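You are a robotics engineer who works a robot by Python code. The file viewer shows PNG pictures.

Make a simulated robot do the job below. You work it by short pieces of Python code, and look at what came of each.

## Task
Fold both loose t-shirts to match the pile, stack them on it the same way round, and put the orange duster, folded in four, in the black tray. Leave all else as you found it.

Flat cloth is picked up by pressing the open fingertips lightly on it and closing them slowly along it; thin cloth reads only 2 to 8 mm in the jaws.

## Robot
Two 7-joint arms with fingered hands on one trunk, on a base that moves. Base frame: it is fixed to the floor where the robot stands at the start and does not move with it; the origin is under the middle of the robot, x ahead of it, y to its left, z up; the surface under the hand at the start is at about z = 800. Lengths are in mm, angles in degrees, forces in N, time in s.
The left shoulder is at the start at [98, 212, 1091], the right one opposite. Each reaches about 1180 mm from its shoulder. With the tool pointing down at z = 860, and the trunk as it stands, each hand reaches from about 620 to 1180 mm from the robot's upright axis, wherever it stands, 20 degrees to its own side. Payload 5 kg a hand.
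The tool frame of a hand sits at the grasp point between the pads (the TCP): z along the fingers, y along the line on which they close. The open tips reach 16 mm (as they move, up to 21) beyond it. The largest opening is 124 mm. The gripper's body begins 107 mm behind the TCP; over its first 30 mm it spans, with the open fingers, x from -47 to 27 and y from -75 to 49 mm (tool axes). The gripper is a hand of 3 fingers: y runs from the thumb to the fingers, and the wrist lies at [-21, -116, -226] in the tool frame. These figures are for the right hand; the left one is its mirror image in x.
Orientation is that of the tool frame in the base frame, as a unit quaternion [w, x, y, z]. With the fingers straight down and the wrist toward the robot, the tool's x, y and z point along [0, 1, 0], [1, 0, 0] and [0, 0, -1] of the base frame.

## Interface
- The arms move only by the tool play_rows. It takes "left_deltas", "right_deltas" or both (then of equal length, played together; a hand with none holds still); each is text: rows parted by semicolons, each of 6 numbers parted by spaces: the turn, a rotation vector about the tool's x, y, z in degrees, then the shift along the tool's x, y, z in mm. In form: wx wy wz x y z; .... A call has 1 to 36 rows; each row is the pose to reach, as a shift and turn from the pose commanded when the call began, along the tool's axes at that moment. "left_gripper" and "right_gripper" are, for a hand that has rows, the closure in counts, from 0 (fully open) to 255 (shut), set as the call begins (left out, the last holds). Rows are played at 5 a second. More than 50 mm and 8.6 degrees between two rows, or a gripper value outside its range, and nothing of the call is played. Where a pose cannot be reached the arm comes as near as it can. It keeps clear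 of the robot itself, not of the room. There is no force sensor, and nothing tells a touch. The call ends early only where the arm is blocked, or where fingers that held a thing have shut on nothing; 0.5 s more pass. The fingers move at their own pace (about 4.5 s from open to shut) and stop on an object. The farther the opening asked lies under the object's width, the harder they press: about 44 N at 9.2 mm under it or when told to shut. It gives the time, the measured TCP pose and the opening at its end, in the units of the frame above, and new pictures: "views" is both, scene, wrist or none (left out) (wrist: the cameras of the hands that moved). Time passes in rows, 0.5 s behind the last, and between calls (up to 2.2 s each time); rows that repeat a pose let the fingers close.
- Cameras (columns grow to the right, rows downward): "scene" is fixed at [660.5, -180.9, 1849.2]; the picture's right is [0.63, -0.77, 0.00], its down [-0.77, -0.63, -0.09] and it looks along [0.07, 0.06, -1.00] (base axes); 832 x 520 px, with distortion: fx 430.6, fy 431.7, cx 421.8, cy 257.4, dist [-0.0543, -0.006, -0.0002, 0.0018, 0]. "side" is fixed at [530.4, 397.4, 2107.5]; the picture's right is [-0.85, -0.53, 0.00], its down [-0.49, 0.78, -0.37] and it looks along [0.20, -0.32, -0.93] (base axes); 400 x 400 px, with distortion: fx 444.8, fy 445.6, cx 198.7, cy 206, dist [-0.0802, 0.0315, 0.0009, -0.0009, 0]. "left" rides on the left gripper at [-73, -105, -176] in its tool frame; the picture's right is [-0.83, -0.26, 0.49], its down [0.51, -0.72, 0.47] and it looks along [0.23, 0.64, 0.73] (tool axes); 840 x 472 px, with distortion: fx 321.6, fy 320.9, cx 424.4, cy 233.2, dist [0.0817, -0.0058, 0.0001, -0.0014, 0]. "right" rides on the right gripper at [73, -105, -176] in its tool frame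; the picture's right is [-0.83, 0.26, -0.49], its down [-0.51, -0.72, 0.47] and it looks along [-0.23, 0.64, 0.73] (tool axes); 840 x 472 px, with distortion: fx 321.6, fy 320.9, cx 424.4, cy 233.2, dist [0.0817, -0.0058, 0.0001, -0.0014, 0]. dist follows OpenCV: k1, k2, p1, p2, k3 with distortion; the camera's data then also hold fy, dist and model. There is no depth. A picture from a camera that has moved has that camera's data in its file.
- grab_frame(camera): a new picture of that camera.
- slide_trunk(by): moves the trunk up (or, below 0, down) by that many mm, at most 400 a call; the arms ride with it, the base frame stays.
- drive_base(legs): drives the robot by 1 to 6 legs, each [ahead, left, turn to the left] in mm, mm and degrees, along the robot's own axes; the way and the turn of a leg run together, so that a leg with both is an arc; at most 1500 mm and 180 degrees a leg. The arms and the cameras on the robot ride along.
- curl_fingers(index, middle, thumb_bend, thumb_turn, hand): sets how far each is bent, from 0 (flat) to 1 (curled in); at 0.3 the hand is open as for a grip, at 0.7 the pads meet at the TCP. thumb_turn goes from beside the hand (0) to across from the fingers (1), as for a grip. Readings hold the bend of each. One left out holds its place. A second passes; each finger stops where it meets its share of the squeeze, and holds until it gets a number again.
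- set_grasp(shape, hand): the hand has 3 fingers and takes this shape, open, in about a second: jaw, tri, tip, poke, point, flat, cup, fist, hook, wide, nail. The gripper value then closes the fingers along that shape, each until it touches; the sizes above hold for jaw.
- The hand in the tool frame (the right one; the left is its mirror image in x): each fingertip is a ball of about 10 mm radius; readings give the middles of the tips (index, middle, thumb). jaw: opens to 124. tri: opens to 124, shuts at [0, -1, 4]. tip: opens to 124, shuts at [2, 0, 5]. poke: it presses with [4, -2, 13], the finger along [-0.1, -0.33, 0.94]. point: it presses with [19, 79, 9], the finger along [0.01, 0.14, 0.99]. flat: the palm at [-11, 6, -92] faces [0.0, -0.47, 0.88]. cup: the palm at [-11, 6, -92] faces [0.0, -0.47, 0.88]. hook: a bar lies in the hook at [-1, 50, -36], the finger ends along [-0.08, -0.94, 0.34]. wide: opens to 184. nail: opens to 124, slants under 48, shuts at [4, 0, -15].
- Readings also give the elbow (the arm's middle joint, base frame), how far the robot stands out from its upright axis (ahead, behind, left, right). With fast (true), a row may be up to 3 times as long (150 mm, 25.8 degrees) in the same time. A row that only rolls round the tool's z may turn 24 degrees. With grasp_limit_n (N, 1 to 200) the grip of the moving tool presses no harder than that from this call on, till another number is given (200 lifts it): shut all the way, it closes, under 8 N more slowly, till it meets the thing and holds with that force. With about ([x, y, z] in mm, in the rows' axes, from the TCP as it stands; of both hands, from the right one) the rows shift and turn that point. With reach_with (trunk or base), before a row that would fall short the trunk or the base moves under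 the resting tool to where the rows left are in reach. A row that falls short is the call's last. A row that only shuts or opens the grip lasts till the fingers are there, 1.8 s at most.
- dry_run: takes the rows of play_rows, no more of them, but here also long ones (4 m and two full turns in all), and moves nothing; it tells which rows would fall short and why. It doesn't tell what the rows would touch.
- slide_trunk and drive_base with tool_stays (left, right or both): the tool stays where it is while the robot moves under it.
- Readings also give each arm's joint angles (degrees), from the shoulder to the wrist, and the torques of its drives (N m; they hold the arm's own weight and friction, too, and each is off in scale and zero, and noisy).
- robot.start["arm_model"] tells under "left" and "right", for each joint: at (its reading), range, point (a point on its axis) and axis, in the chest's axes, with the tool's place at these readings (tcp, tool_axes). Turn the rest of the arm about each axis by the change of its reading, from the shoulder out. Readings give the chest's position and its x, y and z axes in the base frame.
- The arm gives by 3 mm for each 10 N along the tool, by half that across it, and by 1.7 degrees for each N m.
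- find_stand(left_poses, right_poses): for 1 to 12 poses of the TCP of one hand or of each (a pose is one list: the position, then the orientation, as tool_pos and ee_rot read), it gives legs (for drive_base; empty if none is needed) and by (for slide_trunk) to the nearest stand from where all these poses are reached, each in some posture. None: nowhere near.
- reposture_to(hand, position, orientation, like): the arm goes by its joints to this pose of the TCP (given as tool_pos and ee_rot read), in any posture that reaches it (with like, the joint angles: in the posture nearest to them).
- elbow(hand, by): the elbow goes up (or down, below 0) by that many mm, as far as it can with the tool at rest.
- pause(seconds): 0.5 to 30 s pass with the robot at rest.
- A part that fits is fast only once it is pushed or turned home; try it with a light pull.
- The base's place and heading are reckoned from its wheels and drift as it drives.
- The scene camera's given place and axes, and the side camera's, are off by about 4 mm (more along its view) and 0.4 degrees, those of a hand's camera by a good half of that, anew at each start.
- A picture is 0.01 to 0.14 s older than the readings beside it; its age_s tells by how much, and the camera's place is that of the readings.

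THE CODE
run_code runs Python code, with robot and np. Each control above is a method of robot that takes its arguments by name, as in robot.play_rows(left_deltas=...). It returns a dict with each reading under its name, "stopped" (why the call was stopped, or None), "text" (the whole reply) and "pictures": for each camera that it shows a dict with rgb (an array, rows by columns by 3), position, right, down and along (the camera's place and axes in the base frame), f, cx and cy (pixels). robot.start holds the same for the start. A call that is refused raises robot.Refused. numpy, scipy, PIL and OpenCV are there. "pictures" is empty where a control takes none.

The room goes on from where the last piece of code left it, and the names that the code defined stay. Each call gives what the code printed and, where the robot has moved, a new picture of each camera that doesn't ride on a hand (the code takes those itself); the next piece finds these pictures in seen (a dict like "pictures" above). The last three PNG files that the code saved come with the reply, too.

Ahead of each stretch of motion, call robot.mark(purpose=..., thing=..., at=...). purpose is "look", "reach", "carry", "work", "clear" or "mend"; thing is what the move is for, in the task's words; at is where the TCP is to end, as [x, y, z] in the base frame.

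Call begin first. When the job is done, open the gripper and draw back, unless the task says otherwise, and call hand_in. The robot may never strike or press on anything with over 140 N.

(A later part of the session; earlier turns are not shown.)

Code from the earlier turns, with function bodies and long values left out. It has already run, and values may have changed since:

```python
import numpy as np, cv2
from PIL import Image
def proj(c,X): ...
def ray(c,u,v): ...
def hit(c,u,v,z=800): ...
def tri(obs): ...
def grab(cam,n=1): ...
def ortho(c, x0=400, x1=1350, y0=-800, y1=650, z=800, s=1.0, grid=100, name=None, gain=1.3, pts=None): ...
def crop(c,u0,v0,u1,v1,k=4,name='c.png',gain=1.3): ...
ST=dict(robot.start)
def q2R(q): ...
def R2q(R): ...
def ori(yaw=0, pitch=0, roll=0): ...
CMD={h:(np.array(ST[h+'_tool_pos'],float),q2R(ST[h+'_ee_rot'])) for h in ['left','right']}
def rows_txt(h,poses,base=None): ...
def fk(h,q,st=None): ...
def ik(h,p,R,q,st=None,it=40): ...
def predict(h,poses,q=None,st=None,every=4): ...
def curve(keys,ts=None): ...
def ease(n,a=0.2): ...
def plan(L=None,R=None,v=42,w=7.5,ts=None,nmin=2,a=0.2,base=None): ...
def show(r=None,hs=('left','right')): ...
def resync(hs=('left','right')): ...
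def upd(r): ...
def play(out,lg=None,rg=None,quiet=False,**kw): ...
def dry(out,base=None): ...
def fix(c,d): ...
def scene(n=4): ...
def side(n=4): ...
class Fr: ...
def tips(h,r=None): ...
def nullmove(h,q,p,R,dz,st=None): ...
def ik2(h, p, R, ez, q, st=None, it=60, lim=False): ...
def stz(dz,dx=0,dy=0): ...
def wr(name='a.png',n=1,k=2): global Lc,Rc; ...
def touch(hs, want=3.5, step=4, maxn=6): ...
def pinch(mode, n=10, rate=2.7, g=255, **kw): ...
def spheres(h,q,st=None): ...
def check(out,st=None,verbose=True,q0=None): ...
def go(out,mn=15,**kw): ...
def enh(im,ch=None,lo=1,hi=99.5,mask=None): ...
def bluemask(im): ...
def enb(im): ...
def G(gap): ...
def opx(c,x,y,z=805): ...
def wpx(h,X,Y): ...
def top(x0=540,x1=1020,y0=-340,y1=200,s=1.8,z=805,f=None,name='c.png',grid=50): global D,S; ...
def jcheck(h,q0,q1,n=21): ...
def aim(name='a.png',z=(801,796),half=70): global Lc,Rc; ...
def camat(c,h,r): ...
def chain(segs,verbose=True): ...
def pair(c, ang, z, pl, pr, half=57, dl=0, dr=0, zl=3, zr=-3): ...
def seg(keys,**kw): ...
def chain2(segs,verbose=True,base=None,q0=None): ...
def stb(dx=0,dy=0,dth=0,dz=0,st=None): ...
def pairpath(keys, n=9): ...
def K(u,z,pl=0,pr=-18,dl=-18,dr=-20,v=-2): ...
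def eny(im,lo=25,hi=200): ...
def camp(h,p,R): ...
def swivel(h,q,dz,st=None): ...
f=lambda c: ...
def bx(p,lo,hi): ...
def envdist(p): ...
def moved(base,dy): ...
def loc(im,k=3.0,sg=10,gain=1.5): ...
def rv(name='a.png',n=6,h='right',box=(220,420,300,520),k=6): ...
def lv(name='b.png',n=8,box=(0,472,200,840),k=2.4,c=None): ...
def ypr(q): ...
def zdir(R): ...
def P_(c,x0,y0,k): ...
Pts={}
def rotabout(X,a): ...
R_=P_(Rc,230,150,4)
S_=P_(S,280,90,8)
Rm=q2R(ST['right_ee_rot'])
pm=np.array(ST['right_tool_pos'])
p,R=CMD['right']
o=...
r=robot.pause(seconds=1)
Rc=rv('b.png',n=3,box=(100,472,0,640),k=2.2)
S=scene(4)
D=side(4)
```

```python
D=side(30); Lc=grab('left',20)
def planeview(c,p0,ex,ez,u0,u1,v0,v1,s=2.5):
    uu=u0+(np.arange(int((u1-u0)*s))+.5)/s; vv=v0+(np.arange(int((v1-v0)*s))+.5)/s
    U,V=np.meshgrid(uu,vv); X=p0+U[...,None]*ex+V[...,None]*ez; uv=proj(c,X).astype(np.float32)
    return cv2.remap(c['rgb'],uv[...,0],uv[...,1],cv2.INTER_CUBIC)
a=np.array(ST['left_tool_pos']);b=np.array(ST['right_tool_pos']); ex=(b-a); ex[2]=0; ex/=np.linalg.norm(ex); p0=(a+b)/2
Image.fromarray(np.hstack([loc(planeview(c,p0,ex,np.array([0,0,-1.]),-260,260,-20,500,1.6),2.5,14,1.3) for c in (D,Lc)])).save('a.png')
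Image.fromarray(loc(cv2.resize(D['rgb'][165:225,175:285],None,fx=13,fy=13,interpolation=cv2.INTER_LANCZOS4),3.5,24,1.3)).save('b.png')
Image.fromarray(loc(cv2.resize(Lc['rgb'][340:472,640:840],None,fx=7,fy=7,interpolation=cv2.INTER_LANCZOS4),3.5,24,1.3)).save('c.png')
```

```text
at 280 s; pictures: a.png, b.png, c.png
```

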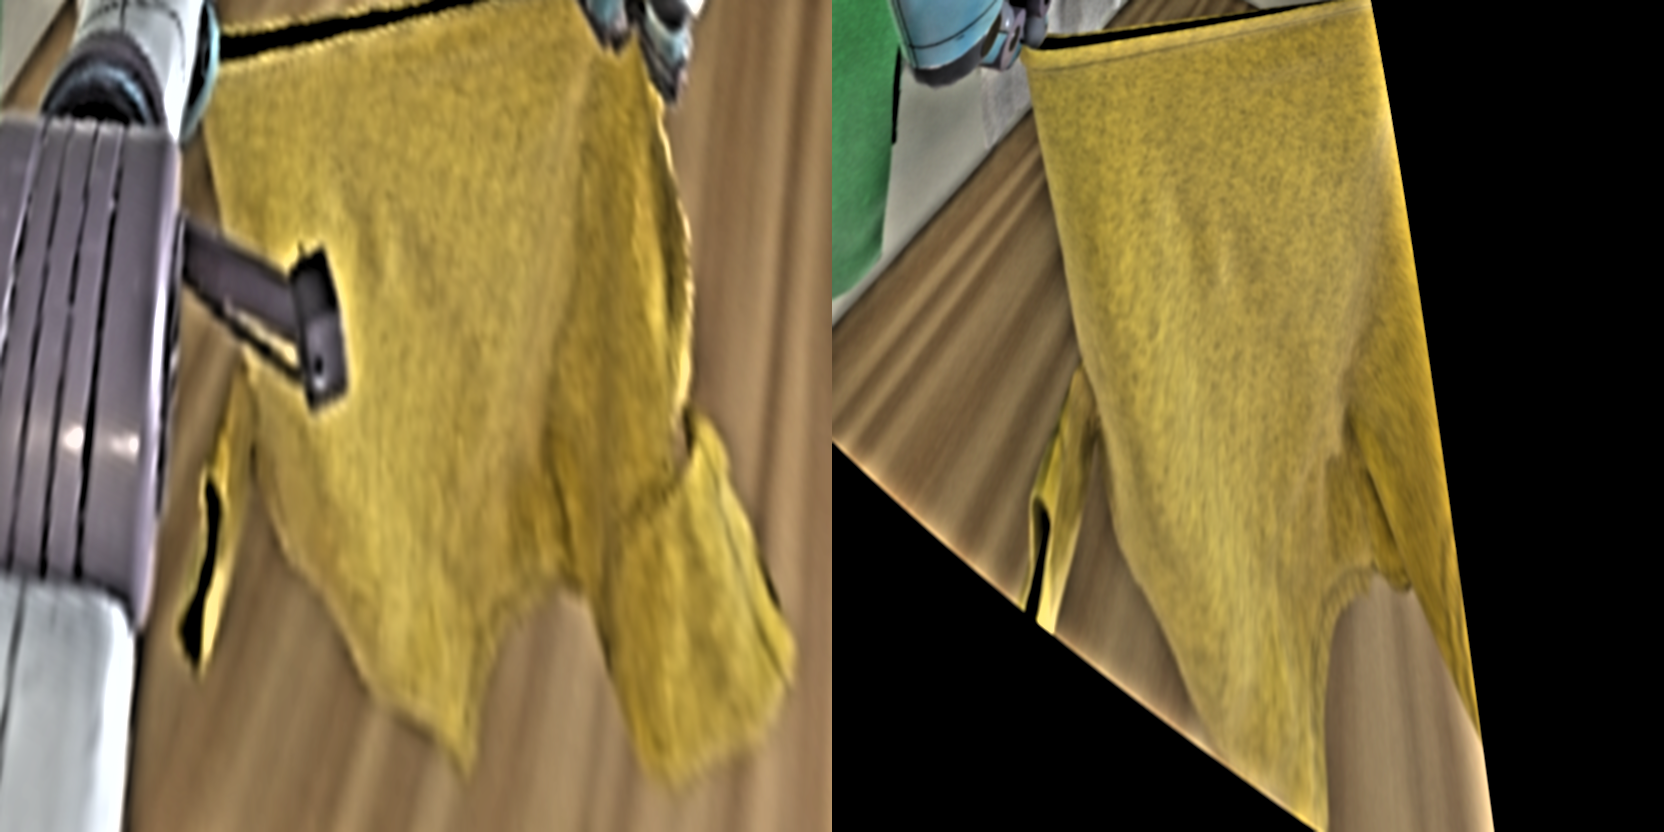

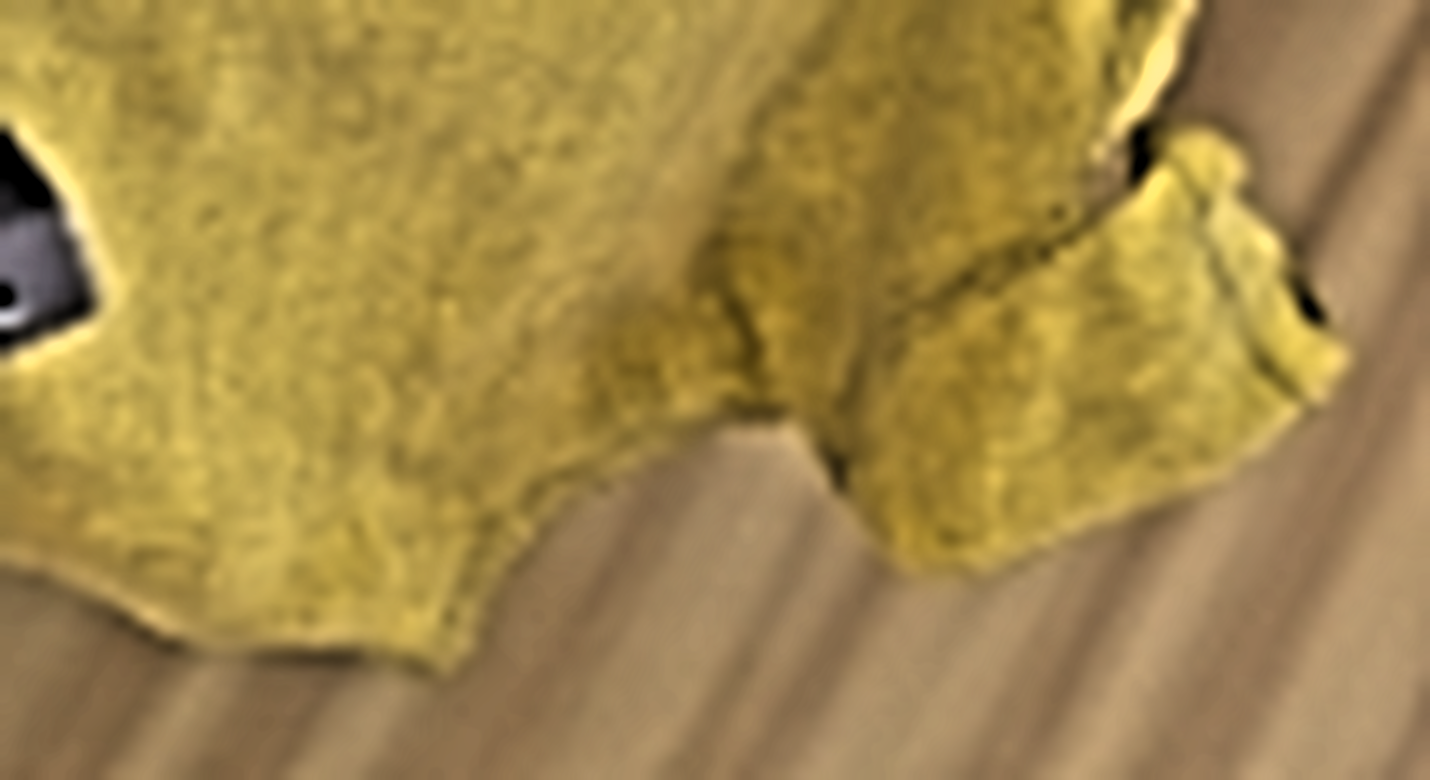

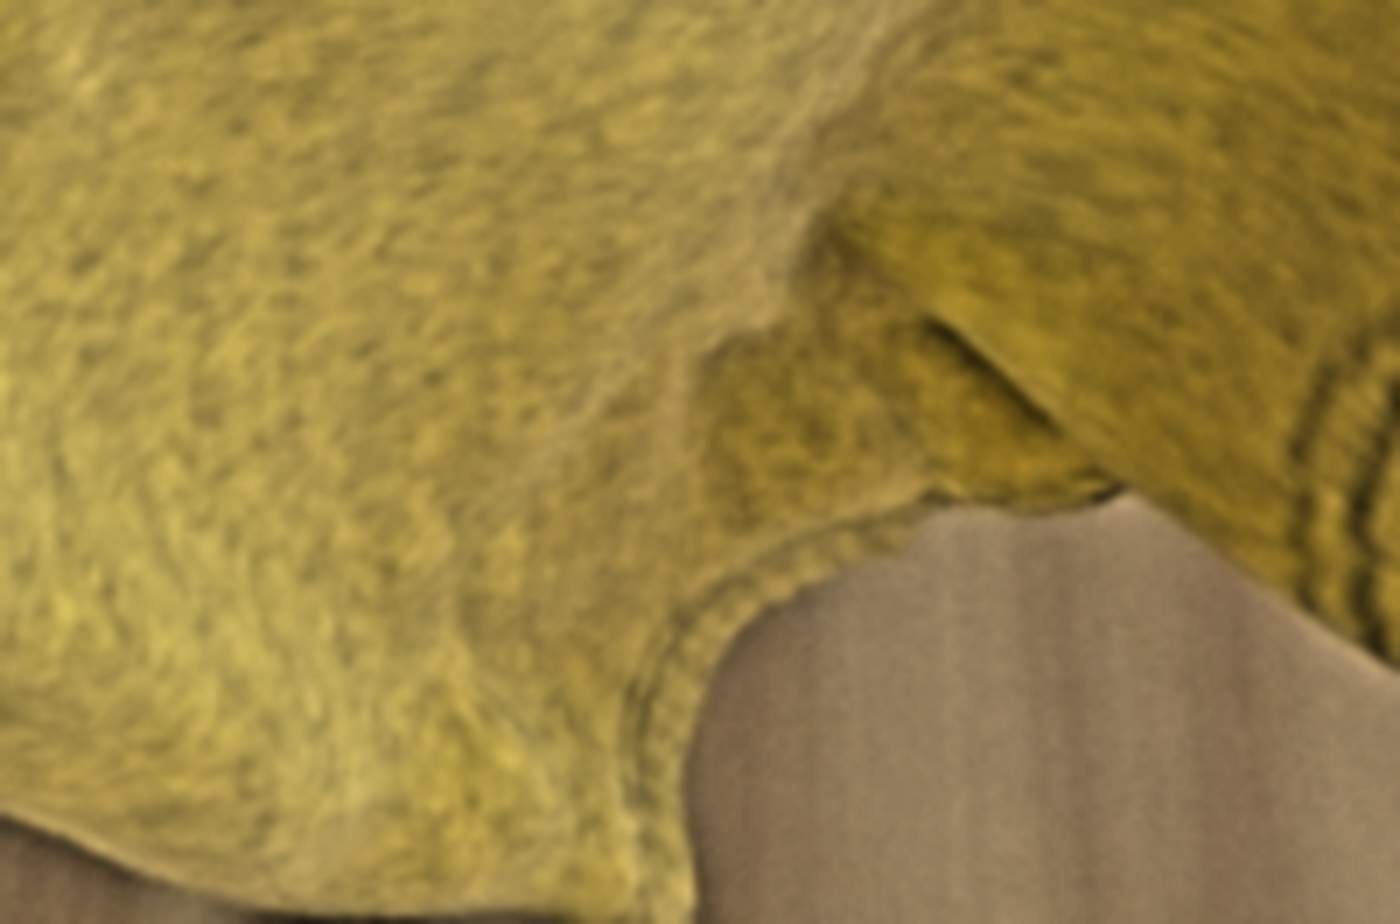

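```python
def ymask(c):
    a=cv2.GaussianBlur(c['rgb'].astype(np.float32),(0,0),0.5); return (a[...,1]-a[...,2])/(a.sum(-1)+1)
def contour(c,box,k=8):
    x0,x1,y0,y1=box; m=cv2.resize(ymask(c)[y0:y1,x0:x1],None,fx=k,fy=k,interpolation=cv2.INTER_CUBIC)
    th=(np.percentile(m,10)+np.percentile(m,80))/2
    cs,_=cv2.findContours((m>th).astype(np.uint8),cv2.RETR_EXTERNAL,cv2.CHAIN_APPROX_NONE); cc=max(cs,key=len)[:,0,:].astype(float)
    ok=(cc[:,0]>2)&(cc[:,1]>2)&(cc[:,0]<m.shape[1]-3)&(cc[:,1]<m.shape[0]-3)
    return (cc[ok]+.5)/k-.5+[x0,y0]
cl=contour(Lc,(640,840,380,472)); cd=contour(D,(175,270,185,225))
from scipy.spatial import cKDTree
T=cKDTree(cd); res=[]
for uv in cl[::45]:
    d=ray(Lc,*uv); zs=np.arange(820,1050,1.); X=Lc['position']+d*((zs-Lc['position'][2])/d[2])[:,None]
    dd,_=T.query(proj(D,X)); i=dd.argmin(); r_=X[i]-p0
    print(uv.round(),X[i].round(),'u',round(r_@ex),'n',round(r_@np.array([ex[1],-ex[0],0])),round(dd[i],2))
```

```text
[640. 455.] [ 804.   51. 1002.] u -56 n 17 0.06
[646. 457.] [ 799.   50. 1000.] u -52 n 19 0.02
[651. 459.] [795.  49. 999.] u -48 n 21 0.04
[657. 461.] [793.  45. 985.] u -43 n 20 0.03
[662. 463.] [788.  43. 983.] u -39 n 22 0.05
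[668. 466.] [784.  43. 983.] u -36 n 25 0.03
[674. 467.] [781.  38. 967.] u -30 n 23 0.04
[679. 468.] [778.  35. 962.] u -26 n 23 0.05
[685. 469.] [774.  32. 958.] u -21 n 24 0.03
[691. 470.] [770.  31. 961.] u -17 n 26 0.02
[696. 470.] [767.  25. 949.] u -11 n 24 0.03
[701. 469.] [763.  23. 954.] u -7 n 26 0.02
[707. 469.] [760.  16. 939.] u 0 n 23 0.03
[712. 469.] [757.  10. 927.] u 7 n 21 0.03
[737. 471.] [739.  -0. 925.] u 26 n 26 0.04
[739. 465.] [739.  -6. 927.] u 30 n 22 0.05
[738. 460.] [740. -12. 924.] u 34 n 17 0.03
[736. 454.] [741. -17. 923.] u 37 n 12 0.03
[737. 448.] [741. -23. 922.] u 41 n 8 0.05
[739. 443.] [740. -29. 924.] u 46 n 4 0.03
[740. 437.] [740. -37. 921.] u 52 n -1 0.04
[743. 432.] [738. -42. 928.] u 56 n -3 0.07
[748. 427.] [735. -49. 929.] u 63 n -6 0.03
[753. 424.] [732. -53. 932.] u 69 n -7 0.07
[759. 420.] [728. -59. 933.] u 75 n -8 0.07
[764. 419.] [725. -60. 939.] u 79 n -7 0.02
[769. 416.] [722. -69. 930.] u 87 n -11 0.01
[774. 412.] [718. -74. 934.] u 93 n -12 0.07
[780. 412.] [715. -70. 948.] u 92 n -7 0.04
[785. 413.] [712. -65. 962.] u 91 n -1 0.03
[791. 413.] [709. -63. 970.] u 92 n 2 0.02
[796. 411.] [705. -74. 954.] u 102 n -3 0.02
[802. 410.] [701. -77. 953.] u 107 n -3 0.31
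[808. 414.] [700. -58. 991.] u 95 n 12 0.01
[813. 418.] [ 700.  -37. 1033.] u 80 n 27 0.02
[819. 422.] [691. -75. 944.] u 113 n 6 0.03
[824. 426.] [688. -71. 948.] u 113 n 11 0.04
[830. 429.] [685. -70. 949.] u 114 n 15 0.01
[835. 433.] [681. -69. 947.] u 116 n 17 0.02
at 280 s; pictures: none, as the robot has not moved
```

```python
HW=143
def two(cx,y,z,ang,ol,orr,hw=None,dz=3):
    hw=hw or HW; d=np.array([np.cos(np.radians(ang)),np.sin(np.radians(ang)),0])
    return (np.array([cx,y,z+dz])+hw*d,ori(*ol)),(np.array([cx,y,z-dz])-hw*d,ori(*orr))
def sg(keys,**kw): return dict(L=[k[0] for k in keys],R=[k[1] for k in keys],**kw)
CX=790
def laykeys(): return [two(CX,150,1190,2,(-80,5,25),(92,0,12)),two(CX,55,1085,2,(-80,5,25),(92,0,14)),two(CX,-70,965,2,(-80,5,28),(92,-3,17)),two(CX,-175,868,2,(-80,5,30),(92,-5,20)),two(CX,-222,823,2,(-80,5,30),(92,-5,20))]
def folds(cx=CX,hy=-235):
    A=np.array
    return [dict(L=[(A([900,-50,950.]),ori(-30,0,10)),(A([cx+200,hy+300,818.]),ori(5,2))],R=[(A([800,-230,900.]),ori(50,0)),(A([cx+140,hy+20,812.]),ori(5,2))]),
     dict(L=[(A([cx+80,hy+300,890.]),ori(0,10)),(A([cx-20,hy+300,845.]),ori(-10,25))],R=[(A([cx+90,hy+15,840.]),ori(5,10)),(A([cx+45,hy+15,825.]),ori(0,20))]),
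     dict(L=[(A([cx-100,hy+300,900.]),ori(-15,0)),(A([cx-205,hy+300,817.]),ori(-10,2))],R=[(A([cx-70,hy+15,880.]),ori(10,0)),(A([cx-140,hy+15,812.]),ori(10,2))]),
     dict(L=[(A([cx-90,hy+300,900.]),ori(0,-10)),(A([cx+20,hy+300,850.]),ori(10,-24))],R=[(A([cx-100,hy+15,850.]),ori(0,-10)),(A([cx-50,hy+15,828.]),ori(-14,-24))]),
     dict(L=[(A([cx-57,hy+100,900.]),ori(-60,0)),(A([cx-57,hy+20,820.]),ori(-88,2))],R=[(A([cx+57,hy-20,900.]),ori(60,0)),(A([cx+57,hy+20,812.]),ori(92,2))])]
for dx in (0,60,100):
    b={h:(p+[dx,0,0],R) for h,(p,R) in CMD.items()}
    print('=====',dx)
    st=stb(dx,0,0,0); q0={h:ST[h+'_joint angles'] for h in b}
    for s_ in [sg([two(CX,100,1290,22,(-62,10,10),(86,0,4)),two(CX,180,1240,2,(-80,5,25),(92,0,10))],v=26,w=6),sg(laykeys(),v=26)]+folds():
        o=plan(base=b,**s_); check(o,st=st,q0=q0); q0=dict(check.q)
        for h in o: b[h]=o[h][-1]
```

```text
===== 0
clear: [('left palm-towelG', (67, 11)), ('right jlim6', (71, 1)), ('Lcam-Rpalm', (74, 13)), ('left palm-rail', (80, 10)), ('right elbow-rrail', (87, 0))]
  end left [117.  19. -60.  61.  86. -69. -49.] elb [ 498.  526. 1262.]
  end right [113.  30. -58.  88. 113. -93. -25.] elb [ 464. -234. 1236.]
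clear: [('left ik', (-1338, 26)), ('left jlim2', (1, 22)), ('Lcam-Rpalm', (45, 21)), ('left palm-table', (54, 26)), ('left palm-towelG', (67, 1))]
  end left [ 99. -21. -85.  12.  90. -27. -60.] elb [ 447.  197. 1112.]
  end right [ 85.  52. -63.  68. 108. -95. -73.] elb [ 312. -380. 1092.]
clear: [('left ik', (-795, 0)), ('left jlim2', (0, 0)), ('left palm-towelW', (55, 12)), ('Lcam-Rpalm', (55, 3)), ('Lpalm-Rpalm', (62, 3))]
  end left [ 105.  -10. -102.   23.   63.  -48.   55.] elb [ 489.  285. 1145.]
  end right [ 90.  42. -66.  60.  63. -46.  12.] elb [ 375. -319. 1087.]
clear: [('right elbow-red', (71, 7)), ('left jlim2', (72, 0)), ('left palm-towelW', (74, 0)), ('right elbow-teal', (78, 7)), ('right palm-table', (81, 7))]
  end left [ 112.   17. -115.   98.   12.  -65.  107.] elb [ 499.  512. 1193.]
  end right [ 72.  58. -58.  91.  28. -36.  50.] elb [ 246. -412. 1065.]
clear: [('right elbow-red', (-4, 10)), ('right elbow-rrail', (21, 10)), ('right fore-red', (72, 10)), ('right palm-table', (79, 10)), ('left palm-table', (84, 10))]
  end left [ 116.   17. -116.  114.   36.  -72.  106.] elb [ 503.  508. 1224.]
  end right [ 74.  75. -67. 109.  51. -42.  36.] elb [ 160. -473. 1149.]
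clear: [('right elbow-red', (-2, 0)), ('right elbow-rrail', (23, 0)), ('right fore-red', (78, 0)), ('right palm-table', (88, 0)), ('Lcam-Rcam', (89, 5))]
  end left [ 114.    5. -105.   60.   83.  -70.   68.] elb [ 514.  410. 1212.]
  end right [ 88.  55. -67.  83.  66. -77.  40.] elb [ 307. -392. 1112.]
clear: [('Lpalm-Rpalm', (22, 18)), ('left jlim2', (31, 18)), ('Lpalm-Rfore', (31, 18)), ('right jlim4', (59, 18)), ('Lwrist-Rfore', (61, 18))]
  end left [101. -15. -89.  38. 103. -50. -45.] elb [ 470.  243. 1120.]
  end right [  98.   27.  -58.   17.  101.  -92. -107.] elb [ 457. -211. 1122.]
===== 60
clear: [('left palm-towelG', (68, 14)), ('right jlim6', (71, 0)), ('Lcam-Rpalm', (74, 14)), ('left palm-rail', (78, 0)), ('right elbow-rrail', (85, 0))]
  end left [115.  25. -61.  75.  84. -69. -39.] elb [ 543.  573. 1249.]
  end right [112.  34. -57.  98. 115. -90. -19.] elb [ 509. -262. 1231.]
clear: [('left jlim2', (11, 26)), ('Lcam-Rpalm', (45, 21)), ('left palm-towelG', (67, 1)), ('right palm-table', (78, 26)), ('Lpalm-Rpalm', (80, 22))]
  end left [ 96. -20. -77.  29.  63. -32. -40.] elb [ 506.  204. 1096.]
  end right [ 81.  60. -63.  80. 110. -91. -69.] elb [ 321. -418. 1101.]
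clear: [('left jlim2', (20, 0)), ('Lcam-Rpalm', (42, 1)), ('left palm-towelW', (55, 12)), ('right elbow-rrail', (58, 5)), ('Lpalm-Rpalm', (62, 3))]
  end left [ 93.   1. -70.  51.  27. -66.  59.] elb [ 539.  374. 1065.]
  end right [ 85.  50. -64.  74.  58. -48.  21.] elb [ 385. -366. 1083.]
clear: [('left fore-pile', (49, 7)), ('right elbow-red', (58, 7)), ('left palm-towelW', (74, 0)), ('right elbow-teal', (76, 7)), ('right palm-table', (81, 7))]
  end left [ 82.  22. -81. 106.  -2. -75.  77.] elb [474. 552. 990.]
  end right [ 66.  64. -56. 100.  23. -38.  57.] elb [ 260. -438. 1077.]
clear: [('right elbow-red', (-17, 10)), ('right elbow-rrail', (-4, 9)), ('left fore-pile', (65, 0)), ('right fore-red', (70, 10)), ('right fore-rrail', (79, 7))]
  end left [ 80.  22. -83. 121.  18. -94.  79.] elb [467. 546. 978.]
  end right [ 69.  81. -66. 117.  46. -40.  43.] elb [ 177. -487. 1174.]
clear: [('right elbow-red', (-15, 0)), ('right elbow-rrail', (-2, 0)), ('left jlim6', (62, 3)), ('right fore-red', (76, 0)), ('left fore-pile', (78, 0))]
  end left [ 90.   8. -66.  74.  47. -95.  66.] elb [ 530.  436. 1045.]
  end right [ 83.  61. -63.  94.  65. -78.  44.] elb [ 320. -422. 1112.]
clear: [('Lpalm-Rpalm', (22, 18)), ('Lpalm-Rfore', (49, 18)), ('left jlim2', (52, 18)), ('right elbow-rrail', (66, 4)), ('Lpalm-Rcam', (70, 18))]
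  end left [ 90. -10. -73.  56.  76. -57. -31.] elb [ 516.  286. 1047.]
  end right [ 88.  42. -56.  49. 104. -87. -93.] elb [ 432. -318. 1080.]
===== 100
clear: [('left palm-towelG', (50, 0)), ('left palm-rail', (50, 0)), ('right jlim6', (71, 0)), ('left palm-towelW', (74, 0)), ('Lcam-Rpalm', (74, 16))]
  end left [114.  28. -61.  83.  84. -70. -34.] elb [ 573.  599. 1244.]
  end right [112.  36. -57. 105. 116. -88. -15.] elb [ 539. -279. 1230.]
clear: [('left jlim2', (36, 26)), ('Lcam-Rpalm', (45, 21)), ('right elbow-rrail', (65, 19)), ('left palm-towelG', (67, 4)), ('right palm-table', (78, 26))]
  end left [ 94. -14. -80.  45.  51. -36. -24.] elb [ 558.  253. 1075.]
  end right [ 78.  65. -63.  88. 111. -88. -68.] elb [ 328. -439. 1112.]
clear: [('right elbow-rrail', (36, 5)), ('left jlim2', (41, 0)), ('Lcam-Rpalm', (42, 1)), ('left palm-towelW', (55, 12)), ('Lpalm-Rpalm', (62, 3))]
  end left [ 89.   4. -67.  62.  22. -72.  61.] elb [ 565.  402. 1033.]
  end right [ 82.  55. -63.  82.  56. -48.  25.] elb [ 393. -392. 1086.]
clear: [('left fore-pile', (38, 7)), ('right elbow-red', (56, 7)), ('right elbow-rrail', (69, 5)), ('left elbow-pile', (71, 4)), ('left palm-towelW', (74, 0))]
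  end left [ 77.  23. -79. 111.  -5. -79.  75.] elb [492. 554. 962.]
  end right [ 63.  68. -55. 106.  19. -38.  62.] elb [ 272. -454. 1091.]
clear: [('right elbow-red', (-21, 10)), ('right elbow-rrail', (-17, 10)), ('left fore-pile', (44, 10)), ('left jlim6', (63, 10)), ('left elbow-pile', (64, 10))]
  end left [ 75.  21. -81. 125.  14. -99.  77.] elb [482. 540. 943.]
  end right [ 65.  85. -66. 122.  42. -38.  47.] elb [ 192. -494. 1197.]
clear: [('right elbow-red', (-20, 0)), ('right elbow-rrail', (-16, 0)), ('left jlim6', (39, 3)), ('left fore-pile', (54, 0)), ('left elbow-pile', (57, 8))]
  end left [  85.    8.  -61.   81.   41. -101.   67.] elb [ 549.  441. 1006.]
  end right [ 79.  65. -62. 100.  65. -78.  47.] elb [ 329. -440. 1117.]
clear: [('Lpalm-Rpalm', (22, 18)), ('right elbow-rrail', (48, 5)), ('left elbow-pile', (57, 0)), ('Lpalm-Rfore', (58, 18)), ('left jlim6', (59, 0))]
  end left [ 87.  -8. -72.  65.  70. -59. -25.] elb [ 548.  303. 1022.]
  end right [ 83.  48. -55.  61. 106. -85. -89.] elb [ 432. -355. 1073.]
at 280 s; pictures: none, as the robot has not moved
```

```python
for mv in ((70,0,-10,0),(70,20,-15,0),(50,0,-20,0)):
    print('=====',mv)
    chain2([mv,sg([two(CX,100,1290,22,(-62,10,10),(86,0,4)),two(CX,180,1240,2,(-80,5,25),(92,0,10))],v=26,w=6),sg(laykeys(),v=26)]+folds())
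```

```text
===== (70, 0, -10, 0)
clear: [('right elbow-rrail', (61, 0)), ('right jlim6', (78, 0)), ('left palm-towelG', (121, 0)), ('left palm-rail', (129, 0)), ('right fore-rrail', (129, 0))]
  end left [117.  36. -58.  90.  76. -72.  22.] elb [ 585.  568. 1266.]
  end right [116.  45. -51.  94. 112. -96. -35.] elb [ 364. -405. 1263.]
clear: [('right elbow-rrail', (64, 0)), ('left palm-towelG', (67, 11)), ('Lcam-Rpalm', (74, 13)), ('right jlim6', (78, 1)), ('left palm-rail', (80, 10))]
  end left [113.  39. -59.  85.  84. -70. -34.] elb [ 573.  596. 1240.]
  end right [114.  22. -60.  93. 114. -90. -21.] elb [ 489. -256. 1240.]
clear: [('Lcam-Rpalm', (45, 21)), ('left palm-towelG', (67, 4)), ('right palm-table', (78, 26)), ('Lpalm-Rpalm', (80, 22)), ('left palm-table', (81, 26))]
  end left [ 94.  -2. -76.  50.  49. -37. -22.] elb [ 569.  262. 1069.]
  end right [ 87.  47. -67.  76. 106. -94. -69.] elb [ 315. -405. 1081.]
clear: [('Lcam-Rpalm', (42, 1)), ('left palm-towelW', (55, 12)), ('Lpalm-Rpalm', (62, 3)), ('right palm-table', (79, 15)), ('left elbow-pile', (80, 15))]
  end left [ 88.  15. -63.  65.  23. -73.  61.] elb [ 570.  406. 1031.]
  end right [ 89.  37. -67.  68.  57. -49.  17.] elb [ 379. -349. 1071.]
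clear: [('left fore-pile', (41, 7)), ('right elbow-teal', (51, 7)), ('right elbow-toolbox', (67, 7)), ('right elbow-red', (69, 7)), ('right fore-shelf', (72, 7))]
  end left [ 75.  32. -73. 113.  -4. -79.  76.] elb [497. 556. 971.]
  end right [ 73.  52. -59.  96.  26. -40.  47.] elb [ 246. -422. 1036.]
clear: [('right elbow-red', (-16, 10)), ('right elbow-rrail', (35, 8)), ('left fore-pile', (52, 10)), ('right elbow-teal', (57, 0)), ('left jlim6', (65, 10))]
  end left [ 73.  30. -75. 127.  15. -99.  79.] elb [489. 542. 953.]
  end right [ 75.  68. -68. 114.  48. -47.  35.] elb [ 156. -482. 1115.]
clear: [('right elbow-red', (-14, 0)), ('right elbow-rrail', (39, 0)), ('left jlim6', (42, 4)), ('left elbow-pile', (61, 8)), ('left fore-pile', (62, 0))]
  end left [  84.   19.  -57.   84.   43. -100.   68.] elb [ 555.  446. 1011.]
  end right [ 88.  48. -68.  89.  63. -80.  42.] elb [ 314. -411. 1093.]
clear: [('Lpalm-Rpalm', (22, 18)), ('Lpalm-Rfore', (43, 18)), ('left jlim6', (61, 0)), ('left elbow-pile', (61, 0)), ('Lpalm-Rcam', (70, 18))]
  end left [ 87.   3. -68.  69.  70. -59. -24.] elb [ 556.  307. 1019.]
  end right [ 93.  28. -60.  40. 102. -89. -96.] elb [ 435. -292. 1086.]
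===== (70, 20, -15, 0)
clear: [('right jlim6', (75, 0)), ('right elbow-rrail', (82, 0)), ('left palm-towelG', (121, 0)), ('left palm-rail', (129, 0)), ('right elbow-red', (137, 0))]
  end left [117.  41. -58.  92.  75. -72.  24.] elb [ 602.  576. 1264.]
  end right [117.  40. -52.  89. 112. -96. -38.] elb [ 348. -384. 1267.]
clear: [('left palm-towelG', (67, 11)), ('Lcam-Rpalm', (74, 13)), ('right jlim6', (75, 1)), ('left palm-rail', (80, 10)), ('right elbow-rrail', (85, 0))]
  end left [113.  45. -59.  88.  83. -70. -31.] elb [ 588.  609. 1240.]
  end right [114.  17. -60.  90. 115. -91. -25.] elb [ 468. -242. 1243.]
clear: [('Lcam-Rpalm', (45, 21)), ('left palm-towelG', (67, 4)), ('right jlim6', (73, 26)), ('right palm-table', (78, 26)), ('Lpalm-Rpalm', (80, 22))]
  end left [ 94.   3. -76.  52.  47. -38. -18.] elb [ 585.  273. 1068.]
  end right [ 89.  40. -69.  70. 105. -97. -72.] elb [ 310. -376. 1080.]
clear: [('Lcam-Rpalm', (42, 1)), ('left palm-towelW', (55, 12)), ('Lpalm-Rpalm', (62, 3)), ('right jlim6', (78, 0)), ('left elbow-pile', (78, 15))]
  end left [ 87.  20. -61.  68.  23. -75.  63.] elb [ 585.  419. 1029.]
  end right [ 92.  30. -69.  62.  60. -48.  12.] elb [ 373. -319. 1074.]
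clear: [('left fore-pile', (43, 7)), ('right elbow-toolbox', (63, 7)), ('right elbow-teal', (65, 7)), ('right fore-shelf', (69, 7)), ('left palm-towelW', (74, 0))]
  end left [ 74.  36. -72. 115.  -5. -81.  78.] elb [520. 560. 976.]
  end right [ 76.  46. -62.  92.  29. -39.  42.] elb [ 235. -396. 1029.]
clear: [('right elbow-red', (6, 10)), ('left fore-pile', (53, 10)), ('right elbow-rrail', (57, 7)), ('left jlim6', (59, 10)), ('right elbow-teal', (68, 0))]
  end left [  72.   33.  -73.  128.   14. -100.   81.] elb [512. 540. 955.]
  end right [ 79.  62. -70. 110.  52. -47.  29.] elb [ 141. -459. 1101.]
clear: [('right elbow-red', (8, 0)), ('left jlim6', (37, 3)), ('left elbow-pile', (59, 8)), ('right elbow-rrail', (62, 0)), ('left fore-pile', (63, 0))]
  end left [  82.   23.  -55.   86.   44. -101.   70.] elb [ 571.  455. 1008.]
  end right [ 92.  42. -71.  85.  63. -79.  39.] elb [ 305. -387. 1095.]
clear: [('Lpalm-Rpalm', (22, 18)), ('Lpalm-Rfore', (33, 18)), ('left jlim6', (58, 0)), ('left elbow-pile', (60, 0)), ('Lpalm-Rcam', (70, 18))]
  end left [ 87.   7. -67.  70.  69. -59. -21.] elb [ 572.  314. 1018.]
  end right [  97.   18.  -62.   26.  101.  -91. -103.] elb [ 448. -236. 1107.]
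===== (50, 0, -20, 0)
clear: [('right jlim6', (78, 0)), ('right elbow-rrail', (88, 0)), ('left palm-towelG', (121, 0)), ('left palm-rail', (129, 0)), ('right elbow-red', (134, 0))]
  end left [116.  48. -56.  93.  76. -73.  22.] elb [ 590.  565. 1259.]
  end right [118.  30. -55.  84. 110. -96. -40.] elb [ 336. -379. 1277.]
clear: [('left palm-towelG', (67, 11)), ('Lcam-Rpalm', (74, 13)), ('right jlim6', (78, 2)), ('left palm-rail', (80, 10)), ('right elbow-rrail', (92, 0))]
  end left [112.  52. -57.  88.  85. -71. -34.] elb [ 575.  595. 1236.]
  end right [116.   8. -62.  82. 114. -92. -28.] elb [ 445. -229. 1253.]
clear: [('Lcam-Rpalm', (45, 21)), ('left palm-towelG', (67, 4)), ('right jlim6', (69, 21)), ('right palm-table', (78, 26)), ('Lpalm-Rpalm', (80, 22))]
  end left [ 93.  12. -73.  57.  47. -38. -17.] elb [ 587.  274. 1062.]
  end right [ 93.  30. -72.  63. 104. -98. -73.] elb [ 309. -366. 1080.]
clear: [('Lcam-Rpalm', (42, 1)), ('left palm-towelW', (55, 12)), ('Lpalm-Rpalm', (62, 3)), ('right jlim6', (75, 0)), ('left elbow-pile', (78, 15))]
  end left [ 85.  27. -58.  70.  24. -74.  63.] elb [ 579.  414. 1029.]
  end right [ 95.  20. -73.  53.  63. -46.   8.] elb [ 372. -299. 1084.]
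clear: [('left fore-pile', (47, 7)), ('right elbow-toolbox', (61, 7)), ('right elbow-teal', (66, 7)), ('right fore-shelf', (68, 7)), ('left palm-towelW', (74, 0))]
  end left [ 71.  43. -67. 116.  -4. -79.  79.] elb [509. 559. 987.]
  end right [ 82.  37. -67.  87.  29. -39.  41.] elb [ 234. -393. 1026.]
clear: [('right elbow-red', (0, 10)), ('left jlim4', (57, 10)), ('right elbow-rrail', (60, 7)), ('left fore-pile', (61, 10)), ('right elbow-teal', (68, 0))]
  end left [ 69.  41. -69. 130.  16. -98.  82.] elb [504. 544. 970.]
  end right [ 85.  53. -75. 106.  51. -49.  29.] elb [ 141. -464. 1086.]
clear: [('right elbow-red', (3, 0)), ('left jlim6', (45, 3)), ('left jlim4', (59, 0)), ('left elbow-pile', (67, 8)), ('right elbow-rrail', (68, 1))]
  end left [  81.   31.  -52.   88.   46. -100.   70.] elb [ 566.  454. 1016.]
  end right [ 96.  33. -76.  78.  64. -78.  38.] elb [ 303. -382. 1102.]
clear: [('right ik', (-115, 18)), ('Lpalm-Rpalm', (6, 18)), ('right jlim4', (9, 18)), ('Lpalm-Rfore', (33, 18)), ('Lwrist-Rfore', (48, 18))]
  end left [ 86.  15. -65.  74.  70. -59. -21.] elb [ 572.  314. 1017.]
  end right [ 103.    1.  -64.    4.  100.  -91. -113.] elb [ 456. -172. 1145.]
at 280 s; pictures: none, as the robot has not moved
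```

```python
robot.mark(purpose='carry',thing='yellow t-shirt',at=[790,-222,823])
r=robot.drive_base(legs=[[65,0,-9]],tool_stays='both'); upd(r); print(r['stopped'],r['robot x, y, heading']); show(); resync(['left','right'])
HW=142
o=plan(**sg([two(CX,100,1290,22,(-62,10,10),(86,0,4)),two(CX,175,1245,3,(-80,5,25),(92,0,10))],v=22,w=5)); go(o)
r=robot.pause(seconds=1); upd(r)
S=scene(4);D=side(4)
Image.fromarray(np.hstack([loc(cv2.resize(S['rgb'][20:260,220:460],None,fx=4,fy=4,interpolation=cv2.INTER_CUBIC),1.5,24,1.3),loc(cv2.resize(D['rgb'][130:370,60:300],None,fx=4,fy=4,interpolation=cv2.INTER_CUBIC),1.5,24,1.3)])).save('c.png')
Lc=lv('a.png',n=3,box=(100,472,200,840),k=2.2); Rc=rv('b.png',n=3,box=(100,472,0,640),k=2.2)
```

```text
None [27.9, 187.6, -9.1]
left pos [ 877.4  103.4 1316. ] err [-0.6  1.4  1. ] rerr [-0.2  0.1  0.1] gap 0.0 elb [ 576.  566. 1269.]
   tips [[-8.1, 0.2, 6.0], [16.2, 0.1, 3.6], [2.5, -4.3, 1.9]] z [1311.  1311.2 1312.8] q [118.  35. -59.  88.  77. -71.  20.] tq [42.24, 2.85, 16.58, 3.25, -0.67, 1.38, 0.15]
right pos [ 674.1  -98.6 1310.7] err [0.1 1.4 0.7] rerr [-0.1  0.1 -0.2] gap 0.0 elb [ 365. -409. 1266.]
   tips [[8.8, 2.6, 4.9], [-15.8, 0.9, 3.6], [0.3, -9.7, 4.3]] z [1305.1 1308.5 1306.4] q [117.  46. -53.  93. 113. -95. -35.] tq [39.04, -1.14, 11.48, -2.88, 0.8, 0.82, 0.16]
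clear: [('right elbow-rrail', (62, 0)), ('left palm-towelG', (69, 12)), ('Lcam-Rpalm', (76, 15)), ('right jlim6', (80, 0)), ('left palm-rail', (81, 11))]
  end left [115.  38. -60.  83.  85. -70. -35.] elb [ 566.  588. 1245.]
  end right [115.  23. -60.  93. 116. -90. -22.] elb [ 487. -262. 1247.]
t 286.1 rows 16
left pos [ 932.8  181.5 1247. ] err [ 1.  -0.9 -1. ] rerr [-0.  -0.1 -0.1] gap 0.0 elb [ 567.  588. 1244.]
   tips [[-9.1, 1.9, 4.1], [16.1, 0.3, 4.4], [4.9, -2.8, 0.9]] z [1239.7 1249.8 1248. ] q [115.  38. -60.  83.  85. -70. -35.] tq [44.36, 3.87, 17.23, 4.48, -0.05, 1.22, 0.16]
right pos [ 650.3  166.8 1241.6] err [ 2.1 -0.8 -0.4] rerr [-0.1 -0.4  0.5] gap 0.0 elb [ 488. -264. 1246.]
   tips [[8.8, 2.6, 4.9], [-15.8, 0.9, 3.6], [0.3, -9.7, 4.3]] z [1238.2 1235.4 1237.4] q [115.  24. -60.  93. 115. -90. -22.] tq [44.0, -1.6, 14.02, -2.59, 1.18, 0.91, 0.1]
at 288 s; pictures: scene, side, c.png, a.png, b.png
```

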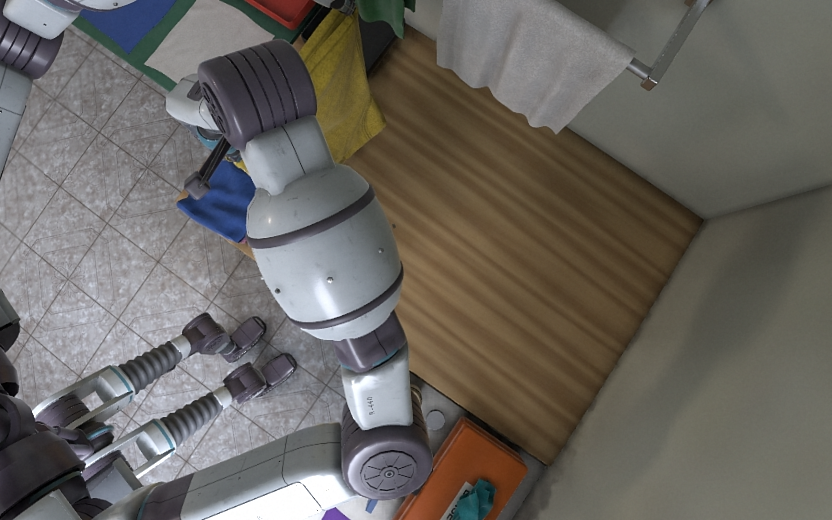

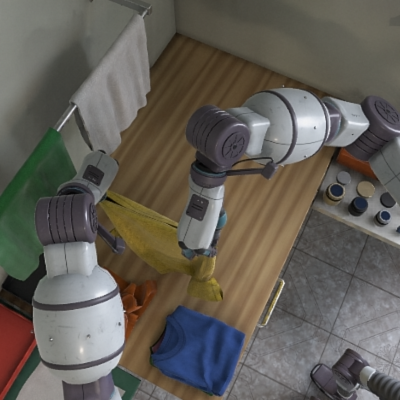

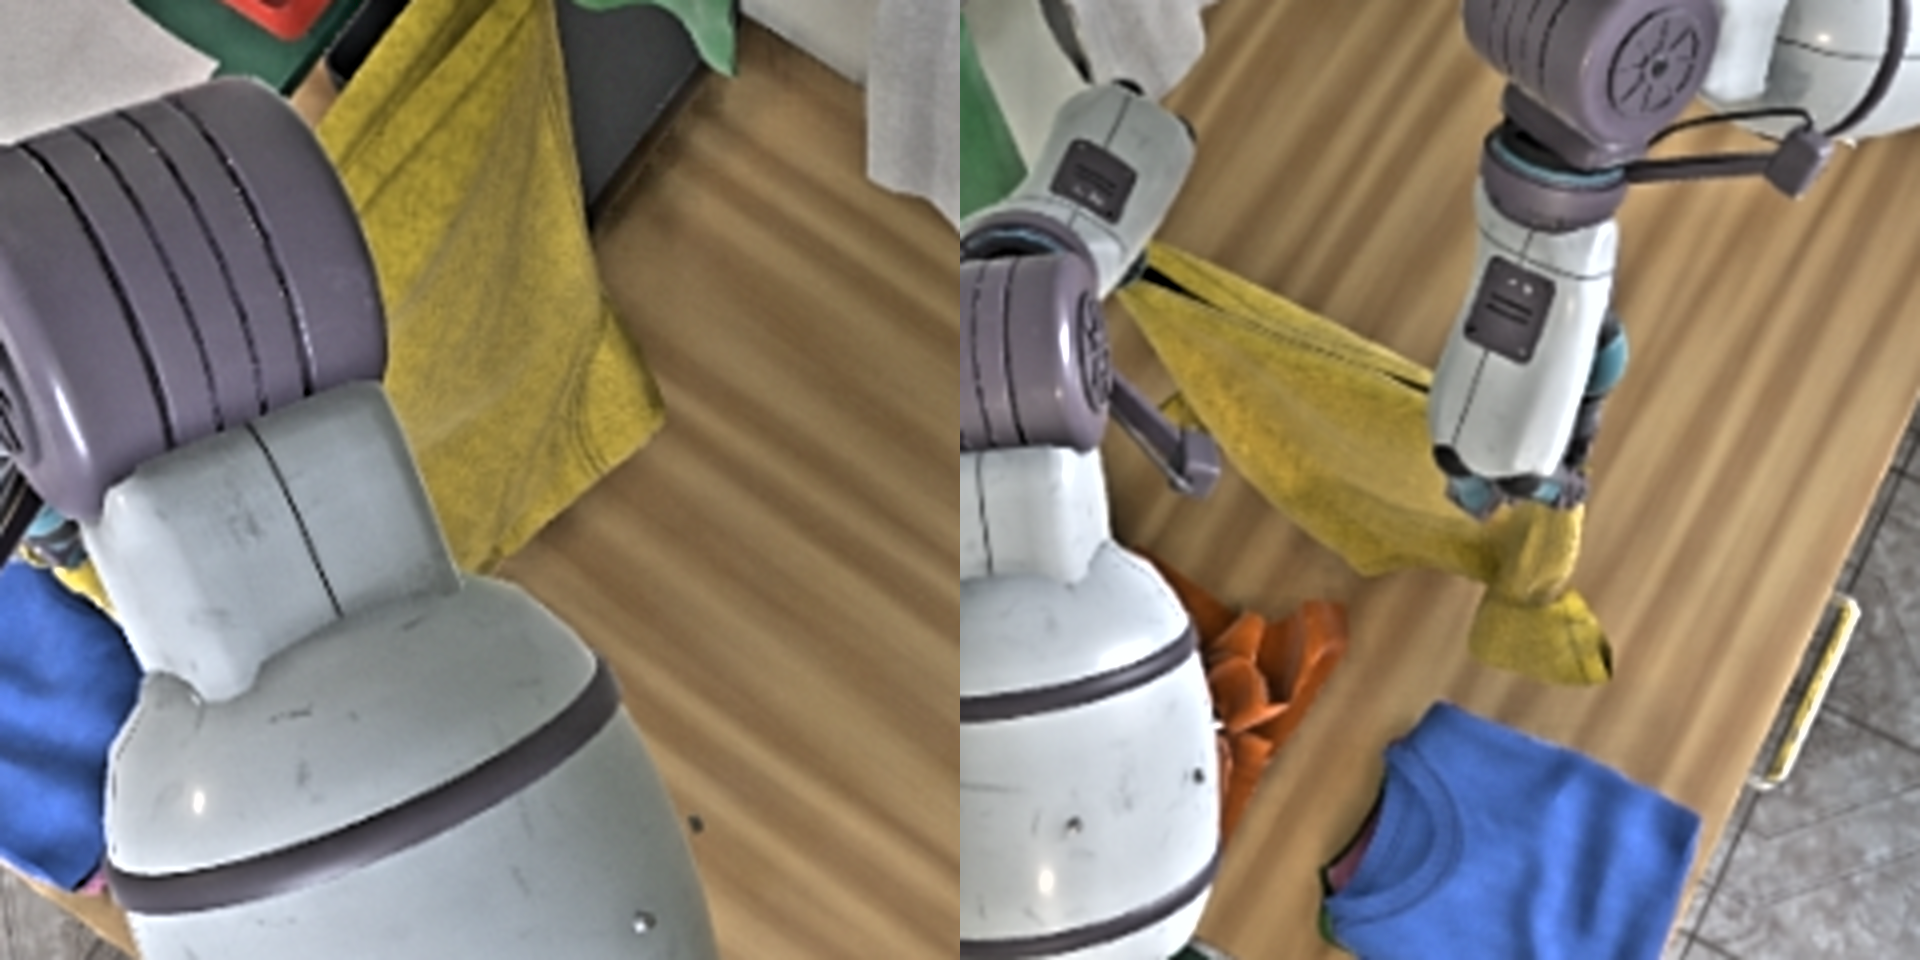

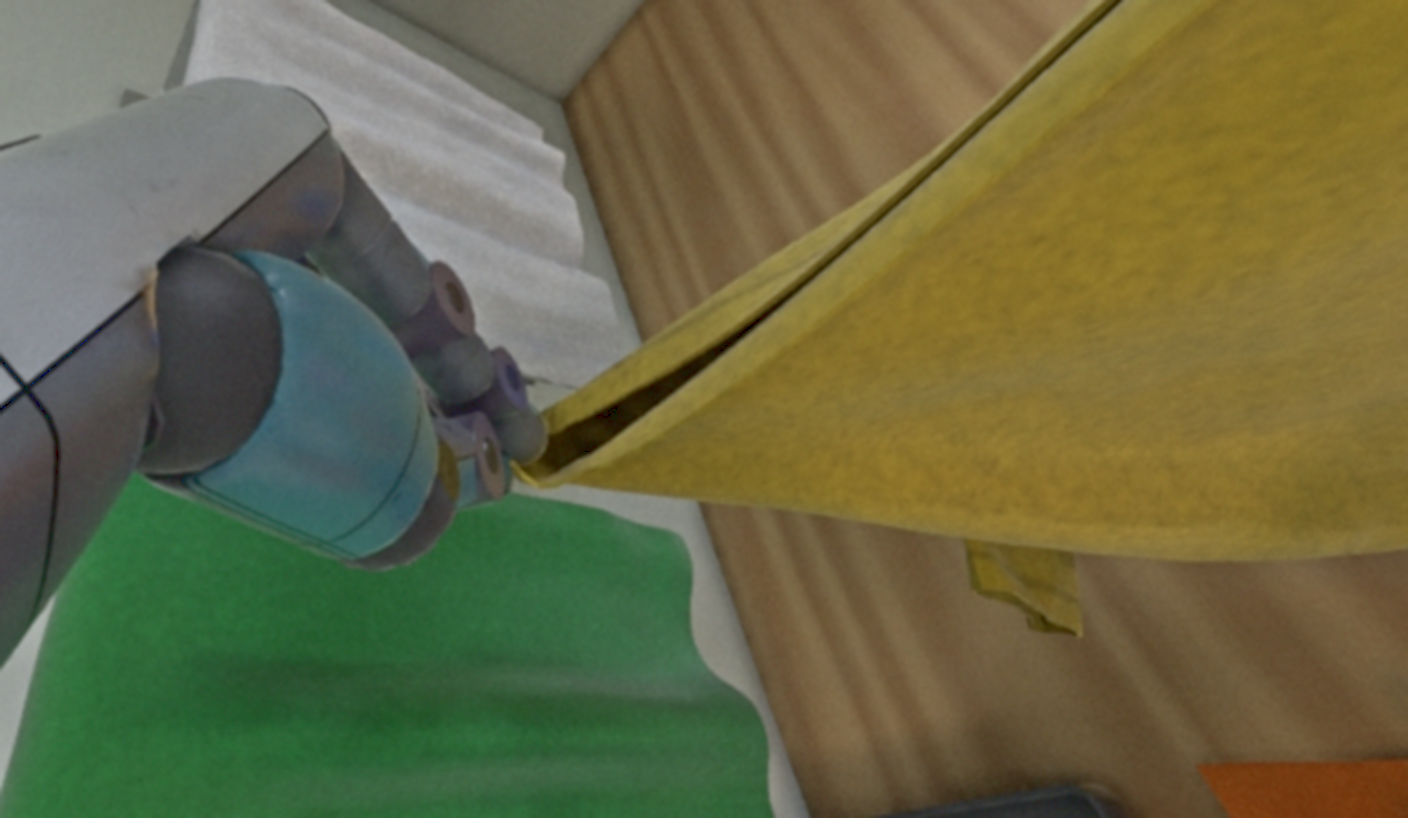

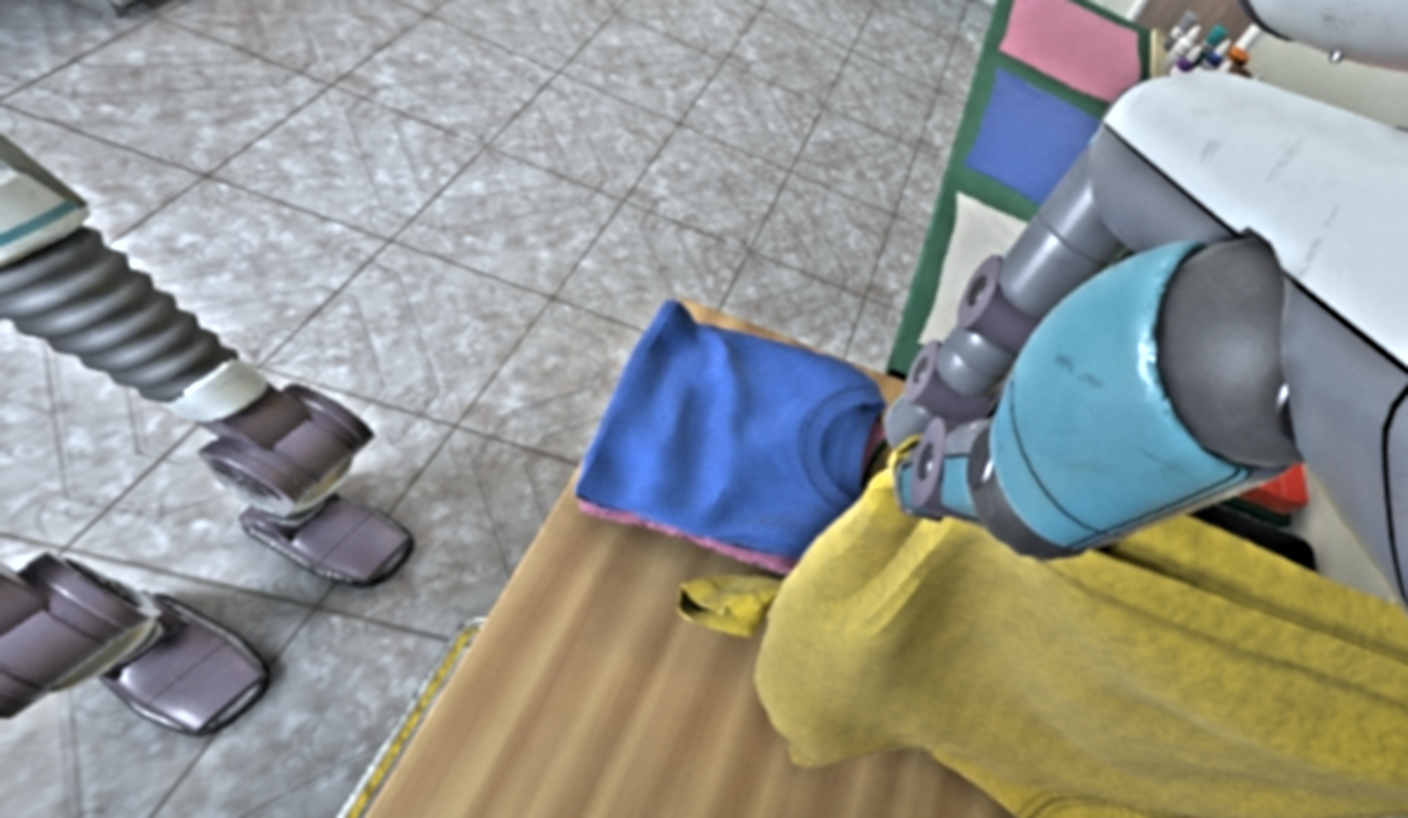

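```python
S=scene(10);D=side(10);Rc=grab('right',8);Lc=grab('left',8)
Image.fromarray(np.hstack([loc(cv2.resize(S['rgb'][70:190,310:400],None,fx=8,fy=8,interpolation=cv2.INTER_CUBIC),2,24,1.3),loc(cv2.resize(D['rgb'][200:320,100:240],None,fx=8,fy=8,interpolation=cv2.INTER_CUBIC),2,24,1.3)])).save('c.png')
Image.fromarray(loc(cv2.resize(Rc['rgb'][330:472,290:560],None,fx=6,fy=6,interpolation=cv2.INTER_CUBIC),2,24,1.3)).save('b.png')
print(tri([(D,161,274),(S,344,161)]))
print(tri([(D,222,300),(Rc,310,375)]),tri([(D,222,295),(Rc,310,375)]))
```

```text
(array([798.12210407, 190.01247747, 764.83224028]), [np.float64(5.280626195517021), np.float64(5.280626195517408)])
(array([591.32585317, 178.10250161, 875.92811515]), [np.float64(3.973549037314361), np.float64(3.973549037314708)]) (array([594.44779802, 171.78468407, 907.57549703]), [np.float64(1.6633462305136464), np.float64(1.663346230513795)])
at 288 s; pictures: c.png, b.png
```

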